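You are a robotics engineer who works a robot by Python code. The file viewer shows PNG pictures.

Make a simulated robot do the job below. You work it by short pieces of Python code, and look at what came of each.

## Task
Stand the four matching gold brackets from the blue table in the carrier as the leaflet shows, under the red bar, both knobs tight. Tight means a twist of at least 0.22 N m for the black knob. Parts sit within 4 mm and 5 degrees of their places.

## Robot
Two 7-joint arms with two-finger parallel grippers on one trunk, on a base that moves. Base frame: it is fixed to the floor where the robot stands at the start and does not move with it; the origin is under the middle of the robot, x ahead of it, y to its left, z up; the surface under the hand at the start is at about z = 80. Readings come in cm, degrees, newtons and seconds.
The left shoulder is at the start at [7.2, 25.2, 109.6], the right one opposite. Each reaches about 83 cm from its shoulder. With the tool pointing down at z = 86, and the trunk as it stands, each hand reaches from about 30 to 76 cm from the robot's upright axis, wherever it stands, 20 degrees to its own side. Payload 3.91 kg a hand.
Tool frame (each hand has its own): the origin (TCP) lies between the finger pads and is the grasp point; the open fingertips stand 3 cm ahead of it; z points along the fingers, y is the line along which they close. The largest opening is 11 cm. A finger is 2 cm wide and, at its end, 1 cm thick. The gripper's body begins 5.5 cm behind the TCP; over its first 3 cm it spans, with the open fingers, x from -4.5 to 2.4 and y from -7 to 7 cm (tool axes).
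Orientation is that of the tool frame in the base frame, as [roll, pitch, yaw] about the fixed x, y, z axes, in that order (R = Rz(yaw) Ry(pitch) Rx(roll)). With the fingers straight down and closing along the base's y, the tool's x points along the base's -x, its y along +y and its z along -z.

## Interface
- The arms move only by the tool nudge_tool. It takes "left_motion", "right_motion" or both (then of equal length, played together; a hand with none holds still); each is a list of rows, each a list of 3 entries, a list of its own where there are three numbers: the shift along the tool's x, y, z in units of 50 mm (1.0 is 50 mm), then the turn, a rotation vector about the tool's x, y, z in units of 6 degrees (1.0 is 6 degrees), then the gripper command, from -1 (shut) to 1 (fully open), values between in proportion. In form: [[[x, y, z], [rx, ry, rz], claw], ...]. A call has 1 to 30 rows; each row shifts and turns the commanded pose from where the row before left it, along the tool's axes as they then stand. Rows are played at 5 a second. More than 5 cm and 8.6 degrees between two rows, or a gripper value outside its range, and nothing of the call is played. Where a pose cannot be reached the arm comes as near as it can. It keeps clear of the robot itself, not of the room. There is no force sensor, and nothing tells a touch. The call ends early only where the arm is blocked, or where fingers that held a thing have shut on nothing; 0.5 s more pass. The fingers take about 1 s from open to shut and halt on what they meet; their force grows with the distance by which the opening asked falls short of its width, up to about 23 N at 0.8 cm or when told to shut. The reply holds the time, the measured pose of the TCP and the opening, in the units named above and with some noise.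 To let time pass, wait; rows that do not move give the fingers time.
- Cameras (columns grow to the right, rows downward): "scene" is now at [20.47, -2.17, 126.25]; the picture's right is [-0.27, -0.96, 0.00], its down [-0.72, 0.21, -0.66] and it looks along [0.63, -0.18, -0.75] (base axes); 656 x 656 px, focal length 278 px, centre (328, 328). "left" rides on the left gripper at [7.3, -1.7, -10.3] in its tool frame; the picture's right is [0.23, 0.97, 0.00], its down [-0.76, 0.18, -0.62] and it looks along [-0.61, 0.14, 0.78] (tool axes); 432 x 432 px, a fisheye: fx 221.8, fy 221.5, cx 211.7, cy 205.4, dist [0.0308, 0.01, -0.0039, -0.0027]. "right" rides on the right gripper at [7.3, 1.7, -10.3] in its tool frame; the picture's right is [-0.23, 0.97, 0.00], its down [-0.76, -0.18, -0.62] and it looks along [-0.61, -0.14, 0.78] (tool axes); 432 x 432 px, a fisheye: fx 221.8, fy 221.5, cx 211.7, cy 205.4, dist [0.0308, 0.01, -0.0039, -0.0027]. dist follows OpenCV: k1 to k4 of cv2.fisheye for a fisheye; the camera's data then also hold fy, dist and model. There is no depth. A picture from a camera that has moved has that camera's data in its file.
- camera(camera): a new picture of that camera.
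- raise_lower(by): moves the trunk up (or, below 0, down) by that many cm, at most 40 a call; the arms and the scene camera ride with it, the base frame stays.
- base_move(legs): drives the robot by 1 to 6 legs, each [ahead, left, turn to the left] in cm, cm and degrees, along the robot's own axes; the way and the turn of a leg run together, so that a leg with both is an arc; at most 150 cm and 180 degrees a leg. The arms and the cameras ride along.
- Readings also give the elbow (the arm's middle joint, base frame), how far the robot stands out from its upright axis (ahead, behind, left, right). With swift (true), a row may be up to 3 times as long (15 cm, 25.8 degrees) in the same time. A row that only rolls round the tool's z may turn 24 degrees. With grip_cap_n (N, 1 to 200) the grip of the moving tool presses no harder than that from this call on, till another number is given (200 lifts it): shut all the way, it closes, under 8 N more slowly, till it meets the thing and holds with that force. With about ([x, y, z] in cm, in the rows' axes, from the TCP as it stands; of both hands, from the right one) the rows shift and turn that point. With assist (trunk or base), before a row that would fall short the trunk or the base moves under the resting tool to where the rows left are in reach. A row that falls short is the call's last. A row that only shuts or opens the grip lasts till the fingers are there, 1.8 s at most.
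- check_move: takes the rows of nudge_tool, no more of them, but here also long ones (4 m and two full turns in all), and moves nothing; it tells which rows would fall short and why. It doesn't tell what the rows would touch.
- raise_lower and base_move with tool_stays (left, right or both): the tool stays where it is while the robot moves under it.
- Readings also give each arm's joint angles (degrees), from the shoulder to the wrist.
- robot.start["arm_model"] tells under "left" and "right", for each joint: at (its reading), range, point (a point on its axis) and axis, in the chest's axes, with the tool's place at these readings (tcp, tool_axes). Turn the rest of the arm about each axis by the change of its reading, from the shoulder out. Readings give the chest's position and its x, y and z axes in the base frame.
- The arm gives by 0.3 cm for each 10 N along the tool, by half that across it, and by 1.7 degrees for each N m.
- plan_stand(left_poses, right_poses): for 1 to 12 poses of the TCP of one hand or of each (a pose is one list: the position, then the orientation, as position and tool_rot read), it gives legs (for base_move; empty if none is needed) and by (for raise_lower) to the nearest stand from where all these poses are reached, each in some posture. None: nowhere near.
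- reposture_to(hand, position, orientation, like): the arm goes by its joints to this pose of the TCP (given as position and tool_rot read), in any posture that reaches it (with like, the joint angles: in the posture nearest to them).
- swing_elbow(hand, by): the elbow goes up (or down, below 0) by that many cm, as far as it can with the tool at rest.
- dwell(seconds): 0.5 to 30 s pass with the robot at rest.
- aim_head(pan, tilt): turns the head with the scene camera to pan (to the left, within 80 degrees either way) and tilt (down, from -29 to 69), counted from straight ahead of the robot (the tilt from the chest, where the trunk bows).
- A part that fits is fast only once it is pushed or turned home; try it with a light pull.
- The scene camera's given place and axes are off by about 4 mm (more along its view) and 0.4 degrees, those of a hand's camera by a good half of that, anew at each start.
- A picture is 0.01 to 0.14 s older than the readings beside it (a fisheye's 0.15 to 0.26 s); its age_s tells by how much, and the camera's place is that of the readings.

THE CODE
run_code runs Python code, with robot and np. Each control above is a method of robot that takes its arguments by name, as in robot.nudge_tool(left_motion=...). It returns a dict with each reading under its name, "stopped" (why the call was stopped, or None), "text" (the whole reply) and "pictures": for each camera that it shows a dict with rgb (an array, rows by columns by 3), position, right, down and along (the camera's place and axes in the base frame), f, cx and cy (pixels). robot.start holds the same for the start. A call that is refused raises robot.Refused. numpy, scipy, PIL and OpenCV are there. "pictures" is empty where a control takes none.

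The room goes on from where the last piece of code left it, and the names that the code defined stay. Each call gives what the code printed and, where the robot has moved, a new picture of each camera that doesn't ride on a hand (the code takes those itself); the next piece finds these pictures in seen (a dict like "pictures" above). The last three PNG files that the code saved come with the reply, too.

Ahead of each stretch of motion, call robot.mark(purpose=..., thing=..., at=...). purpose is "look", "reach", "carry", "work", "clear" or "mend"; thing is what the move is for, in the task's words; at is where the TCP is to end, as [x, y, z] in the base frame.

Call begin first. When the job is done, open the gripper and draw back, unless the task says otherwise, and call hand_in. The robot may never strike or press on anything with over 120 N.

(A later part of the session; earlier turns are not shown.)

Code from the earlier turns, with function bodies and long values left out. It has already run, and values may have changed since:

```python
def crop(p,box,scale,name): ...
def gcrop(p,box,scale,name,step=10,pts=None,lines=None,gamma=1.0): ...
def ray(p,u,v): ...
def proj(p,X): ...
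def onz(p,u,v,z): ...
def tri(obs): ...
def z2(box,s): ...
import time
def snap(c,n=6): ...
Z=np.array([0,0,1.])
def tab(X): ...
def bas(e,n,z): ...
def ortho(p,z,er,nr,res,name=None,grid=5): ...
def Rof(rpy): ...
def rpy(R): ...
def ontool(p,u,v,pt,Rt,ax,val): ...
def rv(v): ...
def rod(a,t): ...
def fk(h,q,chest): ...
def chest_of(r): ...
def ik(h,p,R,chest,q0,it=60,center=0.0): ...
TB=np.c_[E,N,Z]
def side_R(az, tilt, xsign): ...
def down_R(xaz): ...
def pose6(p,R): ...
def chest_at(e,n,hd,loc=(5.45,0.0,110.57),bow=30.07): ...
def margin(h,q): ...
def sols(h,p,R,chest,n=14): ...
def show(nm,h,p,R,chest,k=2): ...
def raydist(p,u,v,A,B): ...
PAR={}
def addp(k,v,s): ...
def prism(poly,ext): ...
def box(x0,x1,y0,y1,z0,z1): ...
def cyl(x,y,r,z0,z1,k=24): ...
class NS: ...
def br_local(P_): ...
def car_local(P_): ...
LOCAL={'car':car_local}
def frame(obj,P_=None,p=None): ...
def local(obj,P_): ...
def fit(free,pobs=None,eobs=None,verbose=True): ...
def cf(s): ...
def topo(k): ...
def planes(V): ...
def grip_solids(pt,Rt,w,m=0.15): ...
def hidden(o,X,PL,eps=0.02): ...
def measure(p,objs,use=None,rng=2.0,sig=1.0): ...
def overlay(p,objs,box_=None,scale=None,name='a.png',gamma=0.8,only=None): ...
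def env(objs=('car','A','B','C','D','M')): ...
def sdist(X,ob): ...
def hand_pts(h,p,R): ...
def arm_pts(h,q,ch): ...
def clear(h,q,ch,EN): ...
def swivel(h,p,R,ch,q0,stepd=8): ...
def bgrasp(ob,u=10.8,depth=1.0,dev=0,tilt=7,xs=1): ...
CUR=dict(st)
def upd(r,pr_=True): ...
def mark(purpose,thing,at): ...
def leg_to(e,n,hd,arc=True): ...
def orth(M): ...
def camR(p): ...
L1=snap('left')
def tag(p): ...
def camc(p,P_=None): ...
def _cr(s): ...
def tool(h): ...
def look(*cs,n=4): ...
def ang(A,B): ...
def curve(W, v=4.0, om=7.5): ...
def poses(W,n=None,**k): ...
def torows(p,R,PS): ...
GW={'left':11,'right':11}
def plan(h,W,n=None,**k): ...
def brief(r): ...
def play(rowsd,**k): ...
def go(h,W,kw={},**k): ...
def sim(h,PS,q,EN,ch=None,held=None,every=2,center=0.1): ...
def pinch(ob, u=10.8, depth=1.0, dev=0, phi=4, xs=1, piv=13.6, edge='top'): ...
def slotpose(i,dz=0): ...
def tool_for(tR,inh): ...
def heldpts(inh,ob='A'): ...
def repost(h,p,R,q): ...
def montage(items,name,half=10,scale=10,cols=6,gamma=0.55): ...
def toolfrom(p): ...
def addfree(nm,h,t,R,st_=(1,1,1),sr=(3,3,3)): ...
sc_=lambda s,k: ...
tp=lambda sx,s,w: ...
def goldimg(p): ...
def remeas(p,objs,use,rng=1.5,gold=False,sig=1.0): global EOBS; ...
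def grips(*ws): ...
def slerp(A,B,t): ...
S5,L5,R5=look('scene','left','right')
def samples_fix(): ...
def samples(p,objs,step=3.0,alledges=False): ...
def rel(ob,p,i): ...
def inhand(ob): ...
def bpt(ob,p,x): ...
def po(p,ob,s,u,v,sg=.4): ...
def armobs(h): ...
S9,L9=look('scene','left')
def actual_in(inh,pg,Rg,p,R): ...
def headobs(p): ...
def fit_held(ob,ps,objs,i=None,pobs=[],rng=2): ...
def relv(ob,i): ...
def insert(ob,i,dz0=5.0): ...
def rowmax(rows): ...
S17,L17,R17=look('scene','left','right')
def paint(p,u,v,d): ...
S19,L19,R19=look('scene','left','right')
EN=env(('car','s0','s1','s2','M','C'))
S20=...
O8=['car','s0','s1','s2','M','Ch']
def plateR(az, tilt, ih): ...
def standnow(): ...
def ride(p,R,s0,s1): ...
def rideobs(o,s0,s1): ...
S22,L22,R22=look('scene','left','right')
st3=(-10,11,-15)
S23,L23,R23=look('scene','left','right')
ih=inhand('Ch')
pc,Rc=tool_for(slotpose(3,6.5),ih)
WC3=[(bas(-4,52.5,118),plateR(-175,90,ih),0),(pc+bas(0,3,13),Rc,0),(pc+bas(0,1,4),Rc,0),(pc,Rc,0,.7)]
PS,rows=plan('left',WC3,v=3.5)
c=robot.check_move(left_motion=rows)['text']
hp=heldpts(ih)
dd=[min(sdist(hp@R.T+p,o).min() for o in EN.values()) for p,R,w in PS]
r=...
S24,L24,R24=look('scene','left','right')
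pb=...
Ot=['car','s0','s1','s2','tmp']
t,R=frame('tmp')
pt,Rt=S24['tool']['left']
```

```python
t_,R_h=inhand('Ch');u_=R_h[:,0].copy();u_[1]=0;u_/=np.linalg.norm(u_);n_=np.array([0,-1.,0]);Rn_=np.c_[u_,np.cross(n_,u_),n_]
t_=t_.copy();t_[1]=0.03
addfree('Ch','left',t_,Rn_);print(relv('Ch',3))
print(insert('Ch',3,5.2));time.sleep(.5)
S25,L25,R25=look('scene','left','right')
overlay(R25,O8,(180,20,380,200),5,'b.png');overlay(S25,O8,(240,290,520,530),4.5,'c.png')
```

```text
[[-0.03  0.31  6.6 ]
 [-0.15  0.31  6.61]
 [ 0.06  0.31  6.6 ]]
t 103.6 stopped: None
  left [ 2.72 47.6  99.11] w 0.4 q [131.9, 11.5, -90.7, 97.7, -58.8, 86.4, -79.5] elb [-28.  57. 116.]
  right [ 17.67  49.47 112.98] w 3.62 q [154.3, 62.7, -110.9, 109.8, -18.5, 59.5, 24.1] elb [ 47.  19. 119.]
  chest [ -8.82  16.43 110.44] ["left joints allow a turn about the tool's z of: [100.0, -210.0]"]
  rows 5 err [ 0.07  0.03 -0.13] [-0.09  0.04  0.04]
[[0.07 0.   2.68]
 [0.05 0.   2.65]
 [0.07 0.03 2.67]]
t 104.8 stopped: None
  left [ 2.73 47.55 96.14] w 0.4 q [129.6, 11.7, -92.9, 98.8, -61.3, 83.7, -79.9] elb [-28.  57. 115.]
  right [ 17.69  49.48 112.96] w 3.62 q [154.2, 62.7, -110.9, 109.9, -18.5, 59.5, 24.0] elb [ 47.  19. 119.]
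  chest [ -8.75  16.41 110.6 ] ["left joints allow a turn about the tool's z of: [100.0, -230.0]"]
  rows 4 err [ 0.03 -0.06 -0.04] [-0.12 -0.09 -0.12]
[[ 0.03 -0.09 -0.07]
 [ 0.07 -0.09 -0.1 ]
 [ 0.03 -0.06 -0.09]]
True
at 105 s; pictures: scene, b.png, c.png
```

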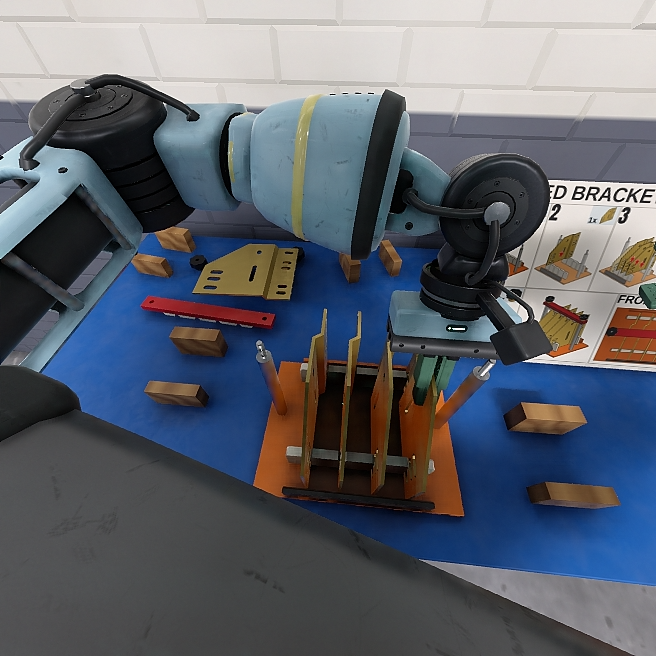

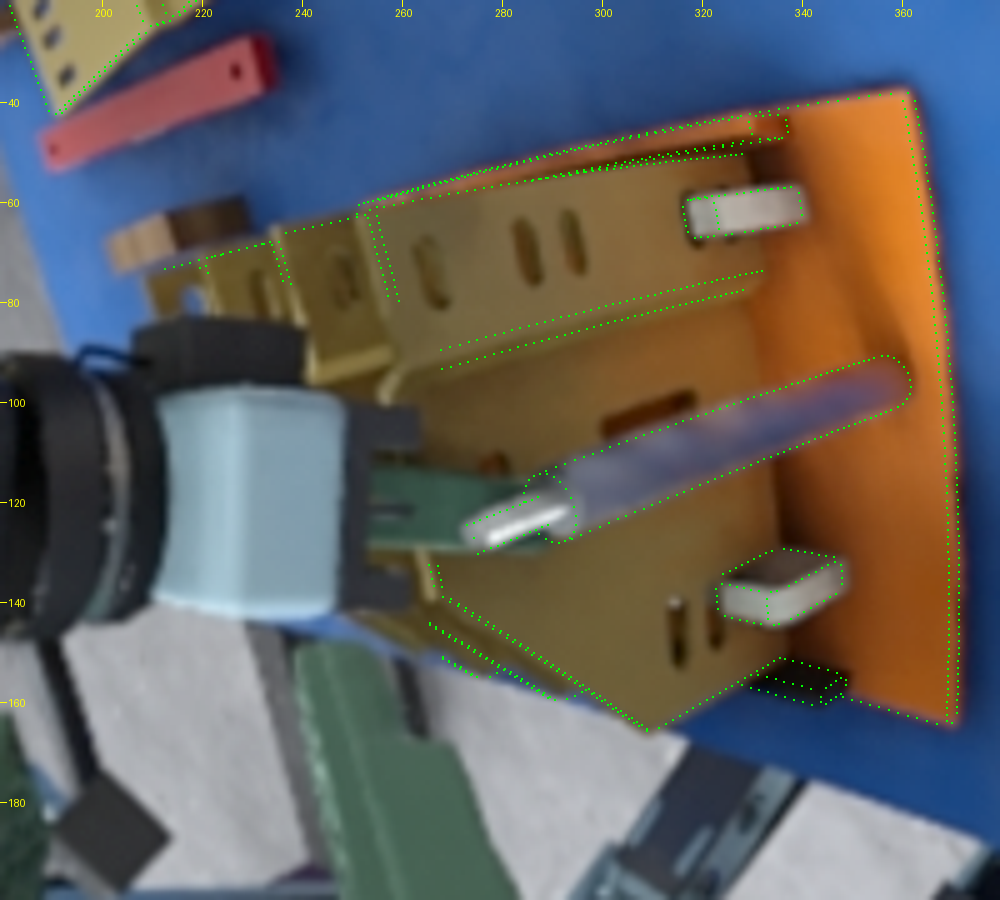

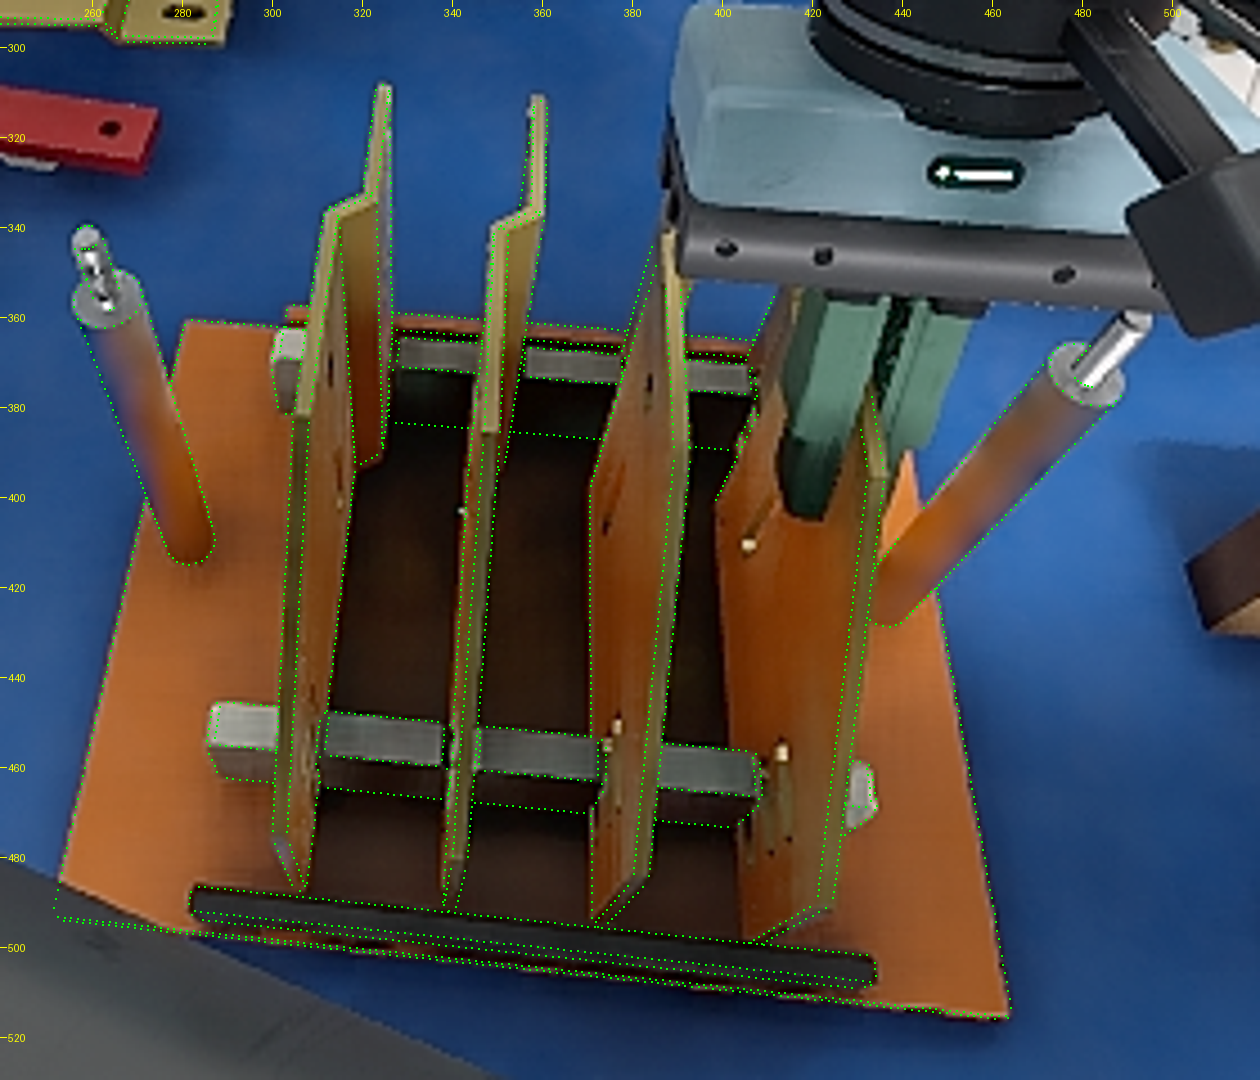

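```python
for k,v,s in[('L',14.3,.5),('W',1.6,.3),('T',1.2,.4),('hc',1.8,.5),('tc',.6,.2),('hl',10,.3),('px',12.47,.05),('hr',.42,.1)]: addp('bar.'+k,v,s)
def bar_local(P_):
    b=NS(P_,'bar.');c=NS(P_,'car.');o=[box(-b.L,b.L,-b.W,b.W,-b.T,0)];s=[(i-1.5)*c.p for i in range(4)];d=.3;z0=-b.T;z1=-b.T-b.hc
    for a,e in zip([-b.hl]+[x+.25 for x in s],[x-.25 for x in s]+[b.hl]):
        o.append(prism([[a,-b.tc,z0],[e,-b.tc,z0],[e,-b.tc,z1+.5],[e-d,-b.tc,z1],[a+d,-b.tc,z1],[a,-b.tc,z1+.5]],[0,2*b.tc,0]))
    return o
LOCAL['R0']=bar_local
def centroid(p,u,v,r=4,ch=0):
    for _ in range(3):
        a=p['rgb'][...,ch].astype(float);i,j=int(round(v)),int(round(u));s=a[i-r:i+r+1,j-r:j+r+1];yy,xx=np.mgrid[i-r:i+r+1,j-r:j+r+1];rr=np.hypot(xx-u,yy-v)
        bg=np.median(s[(rr>r-1.2)&(rr<r+.3)]);w=np.clip((bg-s)-.3*(bg-s[rr<r].min()),0,None)*(rr<r);u,v=(w*xx).sum()/w.sum(),(w*yy).sum()/w.sum()
    return u,v
HL="(-P['bar.px'],0,0)";HR="(P['bar.px'],0,0)"
pbar=[po(p,'R0',s,*centroid(p,u,v,3),.3) for p,s,u,v in[(S20,HL,232.7,336.2),(S20,HR,364,347.3),(S24,HL,151,303),(S24,HR,263.5,318),(L1,HR,211,134),(L1,HL,334,147),(L19,HR,137,169.5),(L22,HR,130,153.5),(R19,HR,288,32),(R19,HL,223,55.5),(L5,HR,257.5,192.3)]]
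addfree('R0',None,bas(-35.7,66.5,83.1),TB@rv([0,0,np.radians(-6)]),st_=(1,1,1),sr=(1,.3,3))
fit(['R0.'],pobs=pbar,eobs=[])
for it in range(3):
    eo=sum([measure(p,['R0','M'],use=['R0'],rng=2.5 if it<2 else 1.5) for p in(S20,S24,L19,L22,R19,R17)],[])+sum([measure(p,['R0','M','B'],use=['R0'],rng=3 if it<2 else 2) for p in(L1,L9,L5)],[])
    fit(['R0.','bar.'],pobs=pbar,eobs=eo,verbose=it==2)
t,R=frame('R0');print(tab(t),rpy(TB.T@R))
overlay(S20,['R0','M'],(210,300,400,400),6,'a.png');overlay(L9,['R0'],(150,0,240,70),8,'b.png');overlay(R19,['R0'],(205,10,315,75),8,'c.png')
print('block',[tab(onz(camc(S20),u,v,85.6)) for u,v in[(278.5,365.5),(330,366),(277,379),(330,379.5)]])
print('M',[tab(onz(camc(S20),u,v,z)) for u,v,z in[(284.5,325.5,85.8),(361,322.5,85.8),(389.5,326,84.8),(377,266,84.9),(286,292,85.9),(324,264,85.9)]])
```

```text
R0.t0=0.96(0.03) R0.r0=0.51(0.21) R0.t1=0.15(0.02) R0.r1=-0.02(0.30) R0.t2=-0.88(0.04) R0.r2=0.89(0.11)
pt rms 1.26
edge mad []
bar.L=14.29(0.05) bar.W=1.53(0.02) bar.T=1.01(0.04) bar.hc=1.67(0.15) bar.tc=0.53(0.11) bar.hl=9.95(0.29) bar.px=12.47(0.03) bar.hr=0.42(0.10) R0.t0=0.93(0.03) R0.r0=0.38(0.21) R0.t1=0.13(0.02) R0.r1=0.05(0.29) R0.t2=-0.77(0.03) R0.r2=0.86(0.11)
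pt rms 1.42
edge mad [('s', 'R0', 179, 0.18), ('s', 'R0', 114, 0.2), ('l', 'R0', 31, 0.09), ('l', 'R0', 25, 0.26), ('r', 'R0', 33, 0.47), ('r', 'R0', 20, 0.61), ('l', 'R0', 57, 0.39), ('l', 'R0', 86, 0.99), ('l', 'R0', 48, 0.27)]
[-36.08  67.36  82.33] [-0.19  0.33 -5.14]
block [array([-38.48,  60.33,  85.6 ]), array([-30.03,  60.32,  85.6 ]), array([-38.43,  57.87,  85.6 ]), array([-30.02,  57.87,  85.6 ])]
M [array([-38.34,  68.54,  85.8 ]), array([-24.39,  69.38,  85.8 ]), array([-18.99,  69.4 ,  84.8 ]), array([-19.64,  86.39,  84.9 ]), array([-38.91,  77.01,  85.9 ]), array([-31.46,  85.74,  85.9 ])]
at 105 s; pictures: a.png, b.png, c.png
```

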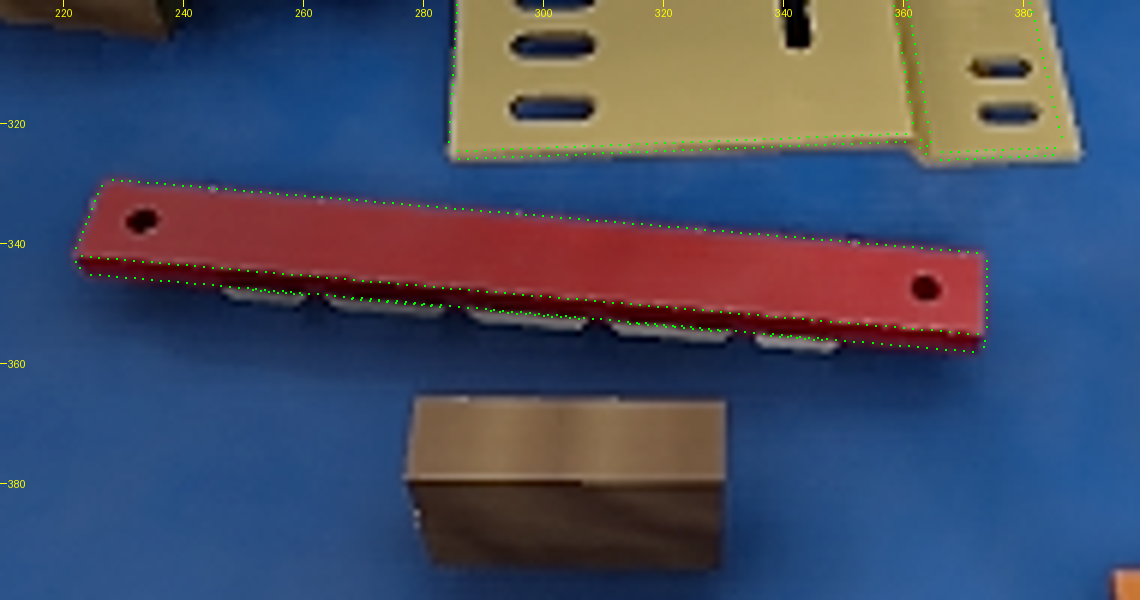

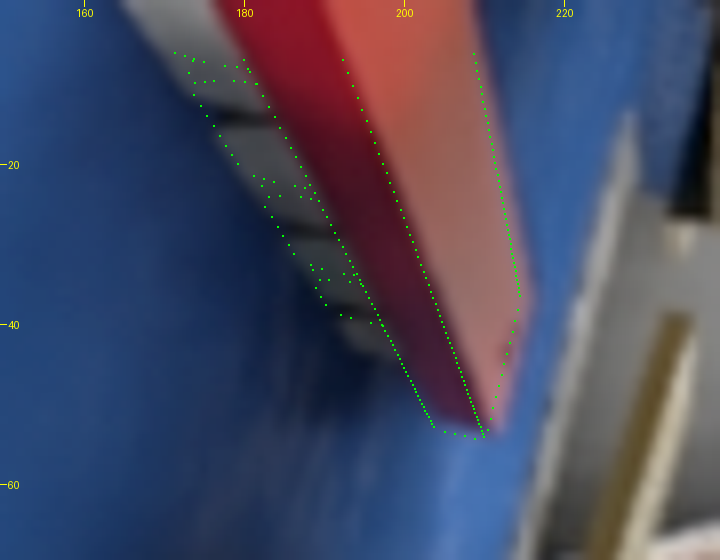

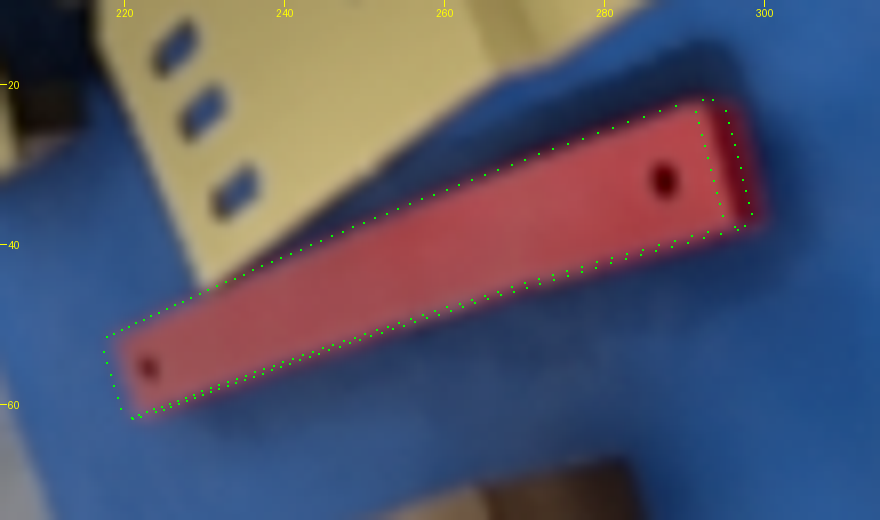

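```python
addfree('s3',None,*slotpose(3),st_=(.15,.1,.1),sr=(1,.3,.3))
PAR['bar.hc']=1.33;PAR['bar.tc']=1.2
tb,Rb=frame('R0');azb=rpy(TB.T@Rb)[2]
pg=tb+Rb@[-4.9,0,0];pg[2]=83.75;Rg=down_R(azb)
pl,Rl=tool('left');GW['left']=2.2
EN=env(('car','s0','s1','s2','s3','M'));EN['head']=headobs(S25);EN['other']=armobs('right')
PS1,rows1=plan('left',[(pl+Z*6.5,Rl,2.2,.8)])
Wb=[(bas(-6,54,106.5),slerp(Rl,Rg,.2),3),(bas(-28,65,101),slerp(Rl,Rg,.75),4.6),(pg+Z*7,Rg,4.6)]
PS=poses([(pl,Rl,2.2),(pl+Z*6.5,Rl,2.2,.8)]+Wb);rows=torows(pl,Rl,PS)
c=robot.check_move(left_motion=rows)['text'];print(len(rows),c)
q=sim('left',PS,CUR['left_joint angles'],EN,center=.02,held=np.array([[x,y,3] for x in(-1,1) for y in(-2.2,2.2)],float))
if c.startswith('every'):
    mark('clear','gold bracket',pl);r=play({'left':grips(2.2)})
    mark('reach','red bar',pg);r=play({'left':rows});time.sleep(.8)
    S26,L26,R26=look('scene','left','right');O9=['car','s0','s1','s2','s3','M','R0']
    overlay(L26,O9,(60,0,360,260),4,'a.png');overlay(R26,O9,(180,20,380,200),5,'b.png')
```

```text
17 every row is in reach
0 [ 2.7 47.5 98.2] [131.  12. -91.  98. -60.  86. -80.] e0.0 elb [-28.  57. 116.] {'car': 3.0, 's1': 5.1, 's2': 4.9, 's3': 4.6} held s3 1.9
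2 [  1.7  48.3 104.2] [136.  13. -87.  96. -55.  91. -78.] e0.0 elb [-29.  56. 119.] {} held car 3.5
4 [ -4.2  52.8 106.3] [139.  24. -88.  99. -54.  94. -74.] e0.0 elb [-35.  56. 120.] {} held s2 5.8
6 [-10.8  56.9 106.1] [140.  35. -90. 102. -57.  95. -68.] e0.0 elb [-42.  55. 120.] {} held s0 5.7
8 [-17.2  60.4 104.7] [141.  45. -93. 104. -62.  96. -62.] e0.0 elb [-47.  53. 119.] {} held s0 7.3
10 [-23.8  63.4 102.6] [140.  54. -95. 106. -68.  97. -56.] e0.0 elb [-52.  51. 117.] {} held car 13.5
12 [-30.5  65.8  99.7] [138.  63. -97. 106. -76.  96. -53.] e0.0 elb [-56.  48. 115.] {} held M 10.7
14 [-36.6  67.2  95.1] [133.  70. -98. 105. -83.  93. -52.] e0.0 elb [-58.  46. 112.] {} held M 6.1
16 [-41.   67.8  90.8] [127.  75. -98. 104. -89.  88. -51.] e0.0 elb [-60.  44. 111.] {} held M 2.2
t 106.0 stopped: None
  left [ 2.52 47.39 96.22] w 2.21 q [129.5, 11.8, -93.0, 98.9, -61.4, 83.7, -79.9] elb [-28.  57. 115.]
  right [ 17.68  49.43 112.98] w 3.62 q [154.2, 62.7, -110.9, 109.9, -18.5, 59.5, 24.0] elb [ 47.  19. 119.]
  chest [ -8.77  16.36 110.61] ["left joints allow a turn about the tool's z of: [100.0, -230.0]"]
t 110.1 stopped: None
  left [-41.21  67.72  90.58] w 4.58 q [135.7, 74.6, -108.9, 104.4, -86.9, 85.3, -51.5] elb [-60.  43. 112.]
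  right [ 17.68  49.42 113.01] w 3.62 q [154.1, 62.7, -111.0, 109.9, -18.5, 59.4, 23.9] elb [ 47.  19. 119.]
  chest [ -8.92  16.33 110.53] ["left joints allow a turn about the tool's z of: [120.0, -220.0]"]
at 110 s; pictures: scene, a.png, b.png
```

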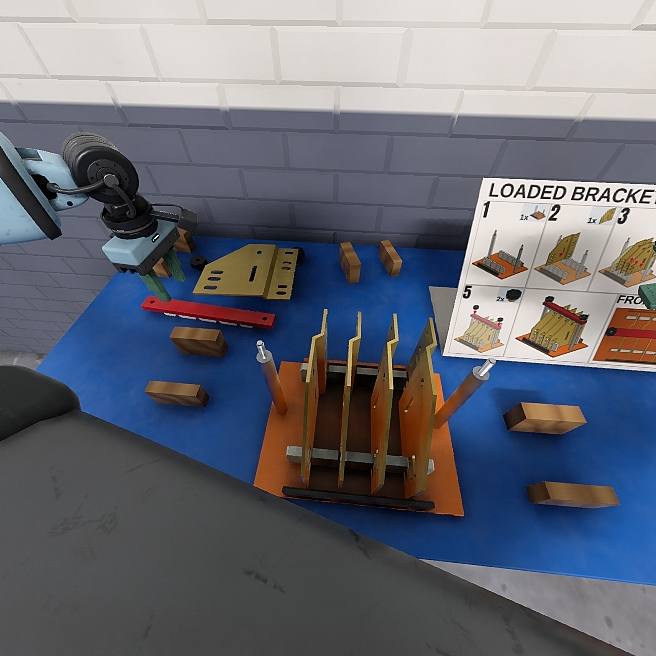

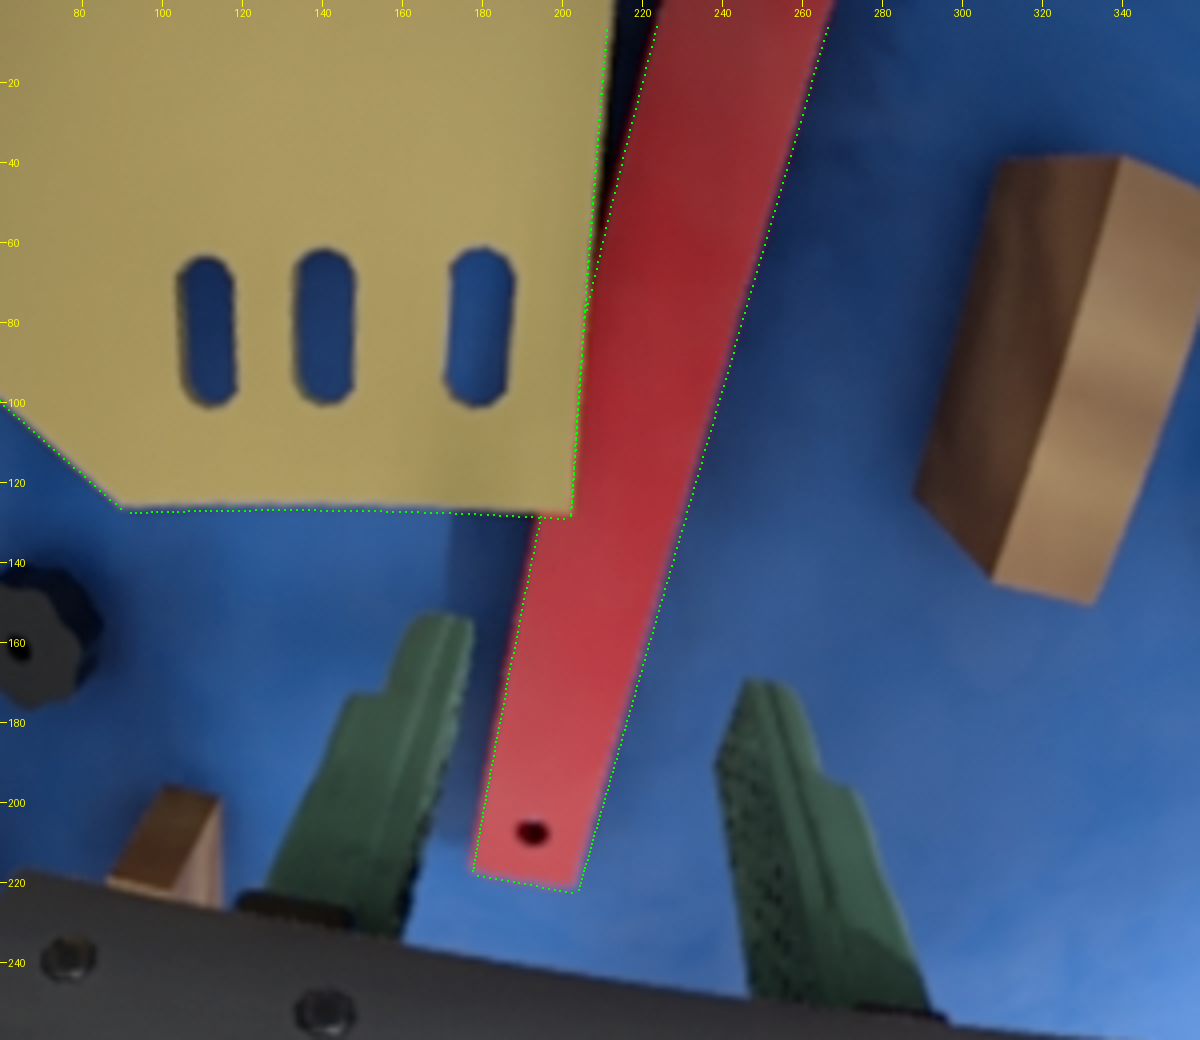

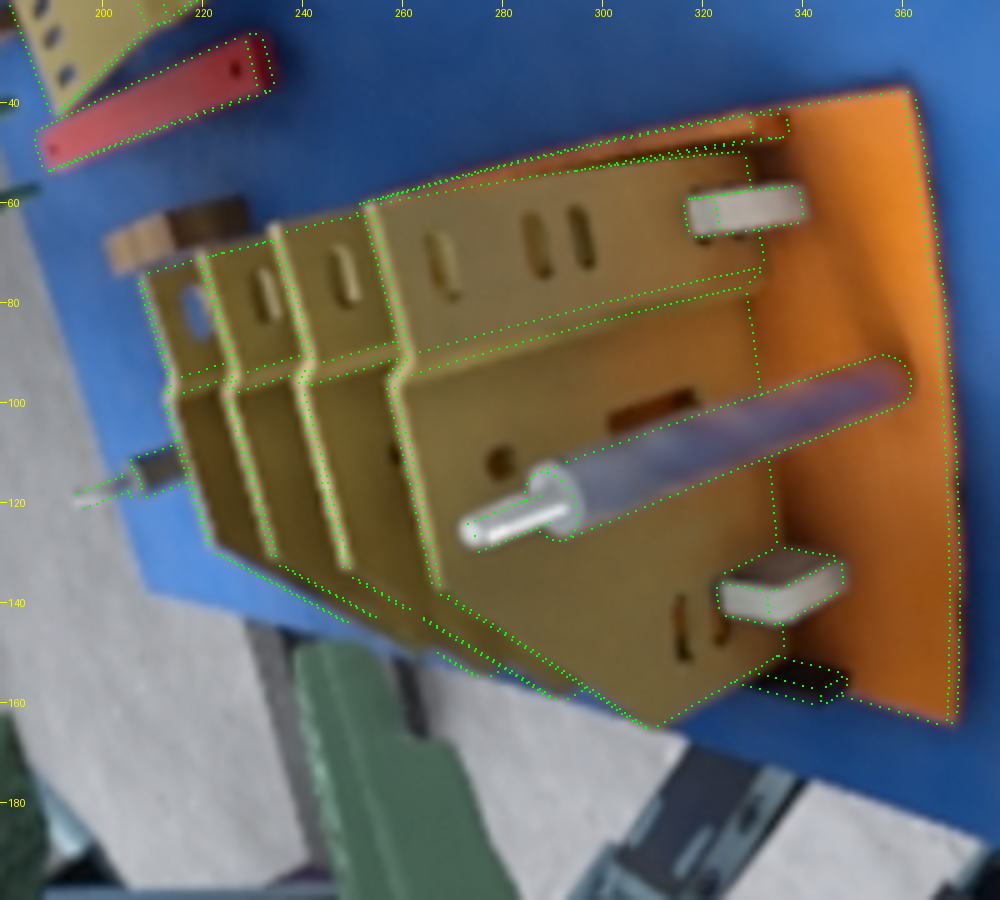

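```python
q_=camc(L26)
print('block N',[tab(onz(q_,u,v,z)) for u,v,z in[(340,38,85.6),(307.3,144,85.6),(287.5,122.5,80)]],'M',[tab(onz(q_,u,v,85.8)) for u,v in[(202.5,128),(212.5,10)]])
pbar.append(po(L26,'R0',HL,*centroid(L26,192.5,207.5,7),.2))
eo=measure(L26,O9,use=['R0'],rng=2.5)+measure(S20,['R0','M'],use=['R0']);fit(['R0.','bar.W','bar.L'],pobs=pbar,eobs=eo)
tb,Rb=frame('R0');azb=rpy(TB.T@Rb)[2];print(tab(tb),azb)
pg=tb+Rb@[-4.9,0,0];pg[2]=83.8;Rg=down_R(azb)
PS,rows=plan('left',[(pg,Rg,4.6,.6)])
r=play({'left':rows+grips(0)})
mark('work','red bar',bas(-41,64.45,83.85))
Rg0=down_R(PAR['car.psi'])
r=go('left',[(bas(tab(pg)[0],64.45,83.85),Rg0,0,.3)]);time.sleep(.6)
S27,L27=look('scene','left')
p,R=S27['tool']['left'];addfree('R0',None,p+R@(Rg.T@(tb-pg)),R@Rg.T@Rb,st_=(.3,.3,.1),sr=(.3,.3,1))
overlay(L27,O9,(60,0,360,260),4,'a.png')
```

```text
block N [array([-29.91,  60.42,  85.6 ]), array([-38.24,  60.45,  85.6 ]), array([-38.28,  60.34,  80.  ])] M [array([-38.31,  68.57,  85.8 ]), array([-30.35,  68.98,  85.8 ])]
bar.L=14.28(0.05) bar.W=1.52(0.01) R0.t0=1.00(0.01) R0.r0=0.33(0.16) R0.t1=0.15(0.02) R0.r1=-0.00(0.29) R0.t2=-0.89(0.02) R0.r2=0.71(0.05)
pt rms 1.27
edge mad [('l', 'R0', 136, 0.1), ('s', 'R0', 125, 0.19)]
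[-36.12  67.42  82.21] -5.286597312089313
t 111.7 stopped: None
  left [-41.07  67.93  84.  ] w 2.94 q [127.6, 73.0, -110.8, 102.5, -90.7, 76.4, -51.4] elb [-59.  44. 110.]
  right [ 17.68  49.43 113.  ] w 3.62 q [154.1, 62.7, -111.0, 109.9, -18.5, 59.4, 23.9] elb [ 47.  19. 119.]
  chest [ -8.91  16.33 110.53] ["left joints allow a turn about the tool's z of: [120.0, -220.0]"]
t 112.8 stopped: None
  left [-41.04  64.53  83.96] w 2.94 q [127.5, 77.7, -110.3, 110.6, -93.3, 77.2, -42.1] elb [-61.  42. 110.]
  right [ 17.69  49.42 112.99] w 3.62 q [154.1, 62.7, -111.0, 109.9, -18.5, 59.4, 23.9] elb [ 47.  19. 119.]
  chest [ -8.91  16.32 110.53] ["left joints allow a turn about the tool's z of: [130.0, -210.0]"]
  rows 4 err [0.12 0.13 0.04] [ 0.13  0.01 -0.06]
at 113 s; pictures: scene, a.png
```

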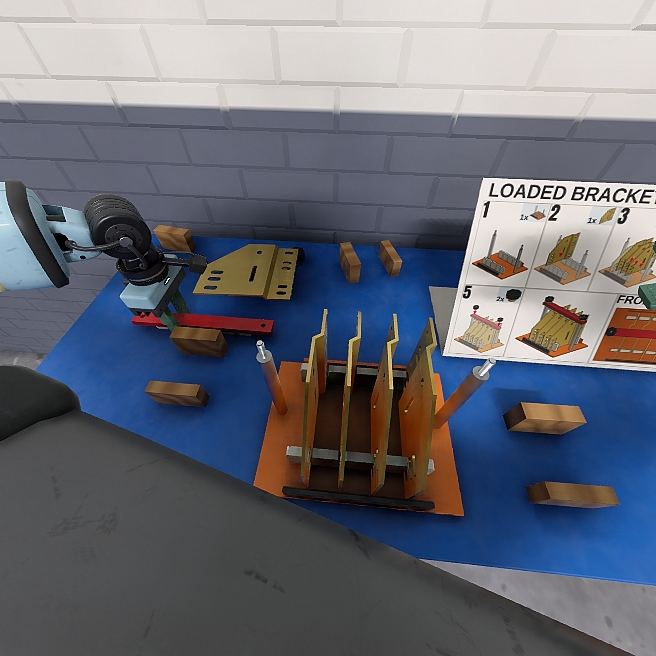

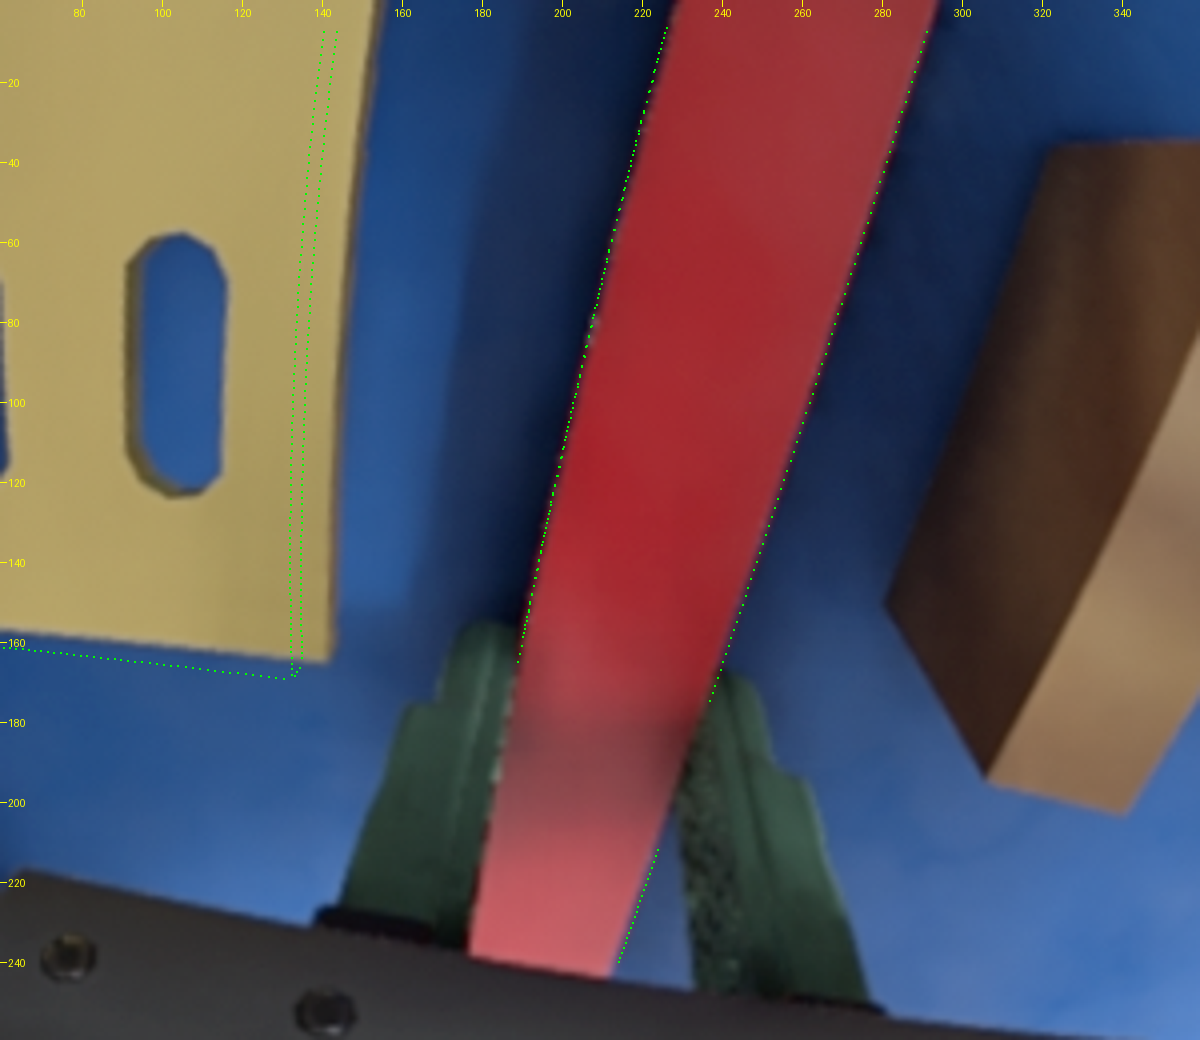

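```python
S27,L27=look('scene','left')
overlay(L27,O9,(60,0,360,260),4,'a.png')
d=np.abs(S27['rgb'].astype(int)-S26['rgb']).sum(2);gcrop(np.clip(np.repeat(d[...,None],3,2)*2,0,255).astype(np.uint8),(100,200,400,420),3,'b.png')
print(tab(tri([(camc(L26),202.5,128),(camc(L27),141.5,164.7)])[0]),tab(tri([(camc(L26),307.3,144),(camc(L27),305.5,194.5)])[0]),tab(tool('left')[0]))
```

```text
[-38.73  68.52  84.71] [-38.25  60.13  85.3 ] [-40.87  64.58  83.89]
at 113 s; pictures: a.png, b.png
```

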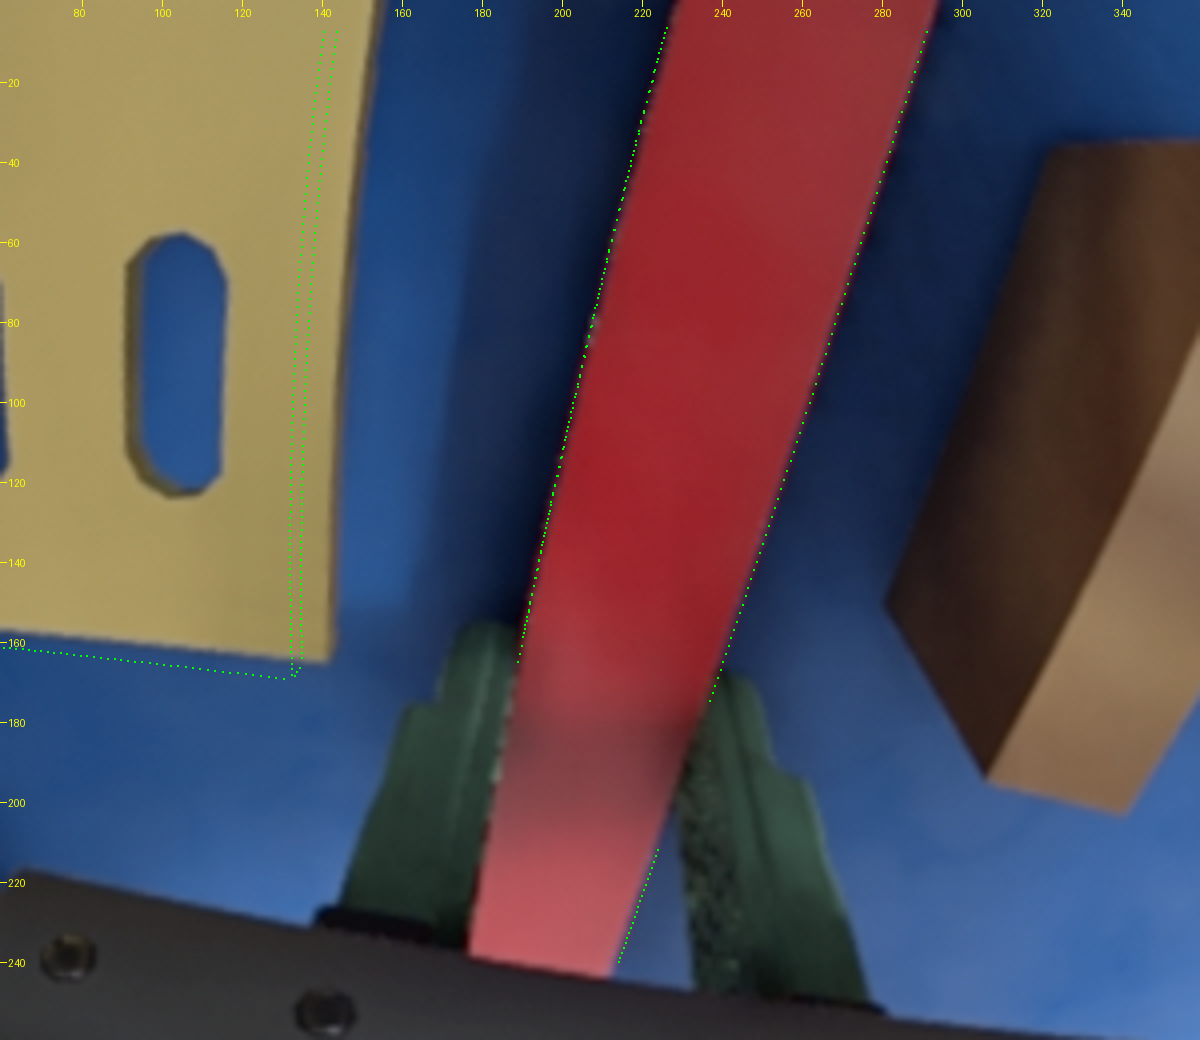

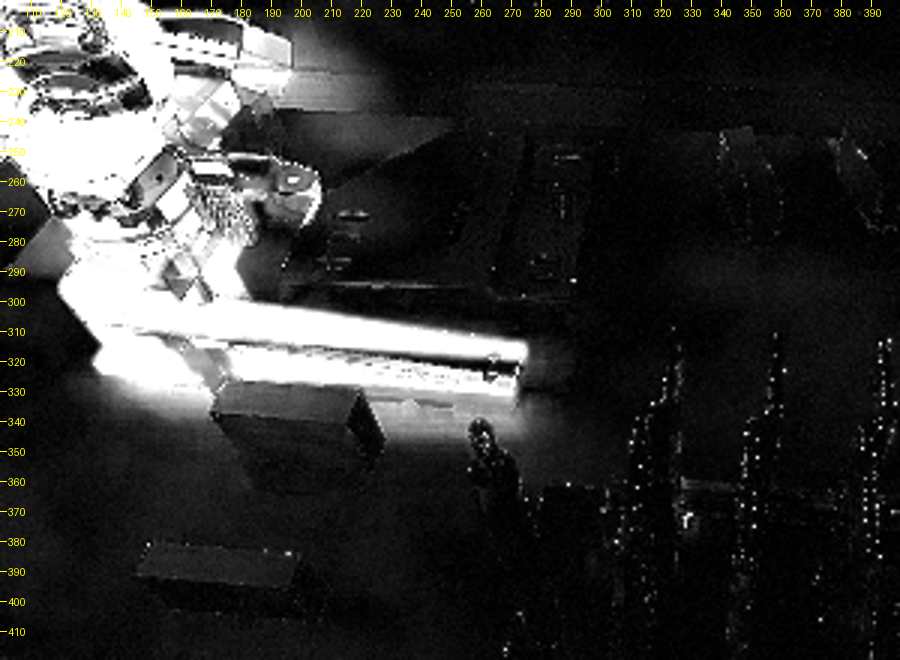

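```python
p,R=tool('left');pg2=p+R[:,0]*4.85+bas(0,-.13,-.1)
mark('reach','red bar',pg2);GW['left']=3.7
PS,rows=plan('left',[(pg2,Rg0,3.7,.4)])
r=play({'left':grips(3.7)+rows+grips(0)});time.sleep(.5)
S28,L28=look('scene','left');p,R=S28['tool']['left'];tb,Rb=frame('R0')
t_=R.T@(tb-p);t_[1]=0;t_[2]=p[2]-82.25;print(t_)
LOCAL['Rh']=bar_local;addfree('Rh','left',t_,np.diag([1,-1,-1.]),st_=(.3,.05,.15),sr=(.5,1,.3))
def barpose(dz,de=0,dn=0):
    t,R=frame('car');return t+R@[de,dn,PAR['car.ph']+PAR['bar.T']+dz],R
ih=inhand('Rh');pb_,Rb_=tool_for(barpose(3.9),ih)
Wb2=[(p+Z*7,R,0,.7),(bas(-35,62,101),R,0),(bas(-26,56,106.5),Rb_,0),(pb_+bas(-4,1,2),Rb_,0),(pb_,Rb_,0,.6)]
PS,rows=plan('left',Wb2);c=robot.check_move(left_motion=rows)['text'];print(c)
hp=np.vstack([np.linspace(V[a],V[b],30) for V in bar_local(PAR) for a,b,_,_ in topo(len(V)//2)[1]])@ih[1].T+ih[0]
dd=[min(sdist(hp@R.T+p,o).min() for k,o in EN.items() if k!='table') for p,R,w in PS];print(np.round(dd,1))
if c.startswith('every') and min(dd)>.9:
    mark('carry','red bar',pb_-3.9*Z);r=play({'left':rows});time.sleep(1)
    S29,L29,R29=look('scene','left','right');O10=['car','s0','s1','s2','s3','Rh']
    overlay(L29,O10,(60,0,400,260),3.5,'a.png');overlay(R29,O10,(160,60,330,170),7,'b.png');overlay(S29,O10,(220,290,540,420),4.3,'c.png')
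```

```text
t 115.2 stopped: None
  left [-36.15  64.37  83.77] w 2.94 q [128.9, 71.5, -112.7, 112.5, -92.8, 75.4, -34.2] elb [-59.  45. 110.]
  right [ 17.67  49.43 113.  ] w 3.62 q [154.1, 62.7, -110.9, 109.9, -18.5, 59.5, 24.0] elb [ 47.  19. 119.]
  chest [ -8.93  16.34 110.49] ["left joints allow a turn about the tool's z of: [130.0, -200.0]"]
[0.08 0.   1.43]
every row is in reach
[ 3.1  2.6  3.2  6.2  9.9 10.4  8.5  7.3  5.8  4.4  3.2  2.4  2.   1.6  1.   1.3]
t 119.0 stopped: None
  left [ -4.25  48.4  103.63] w 2.94 q [149.6, 21.0, -96.3, 115.1, -63.1, 83.1, 15.9] elb [-35.  54. 125.]
  right [ 17.67  49.44 112.99] w 3.62 q [154.2, 62.7, -110.9, 109.9, -18.5, 59.5, 24.0] elb [ 47.  19. 119.]
  chest [ -8.81  16.4  110.71] ["left joints allow a turn about the tool's z of: [190.0, -170.0]"]
at 119 s; pictures: scene, a.png, b.png, c.png
```

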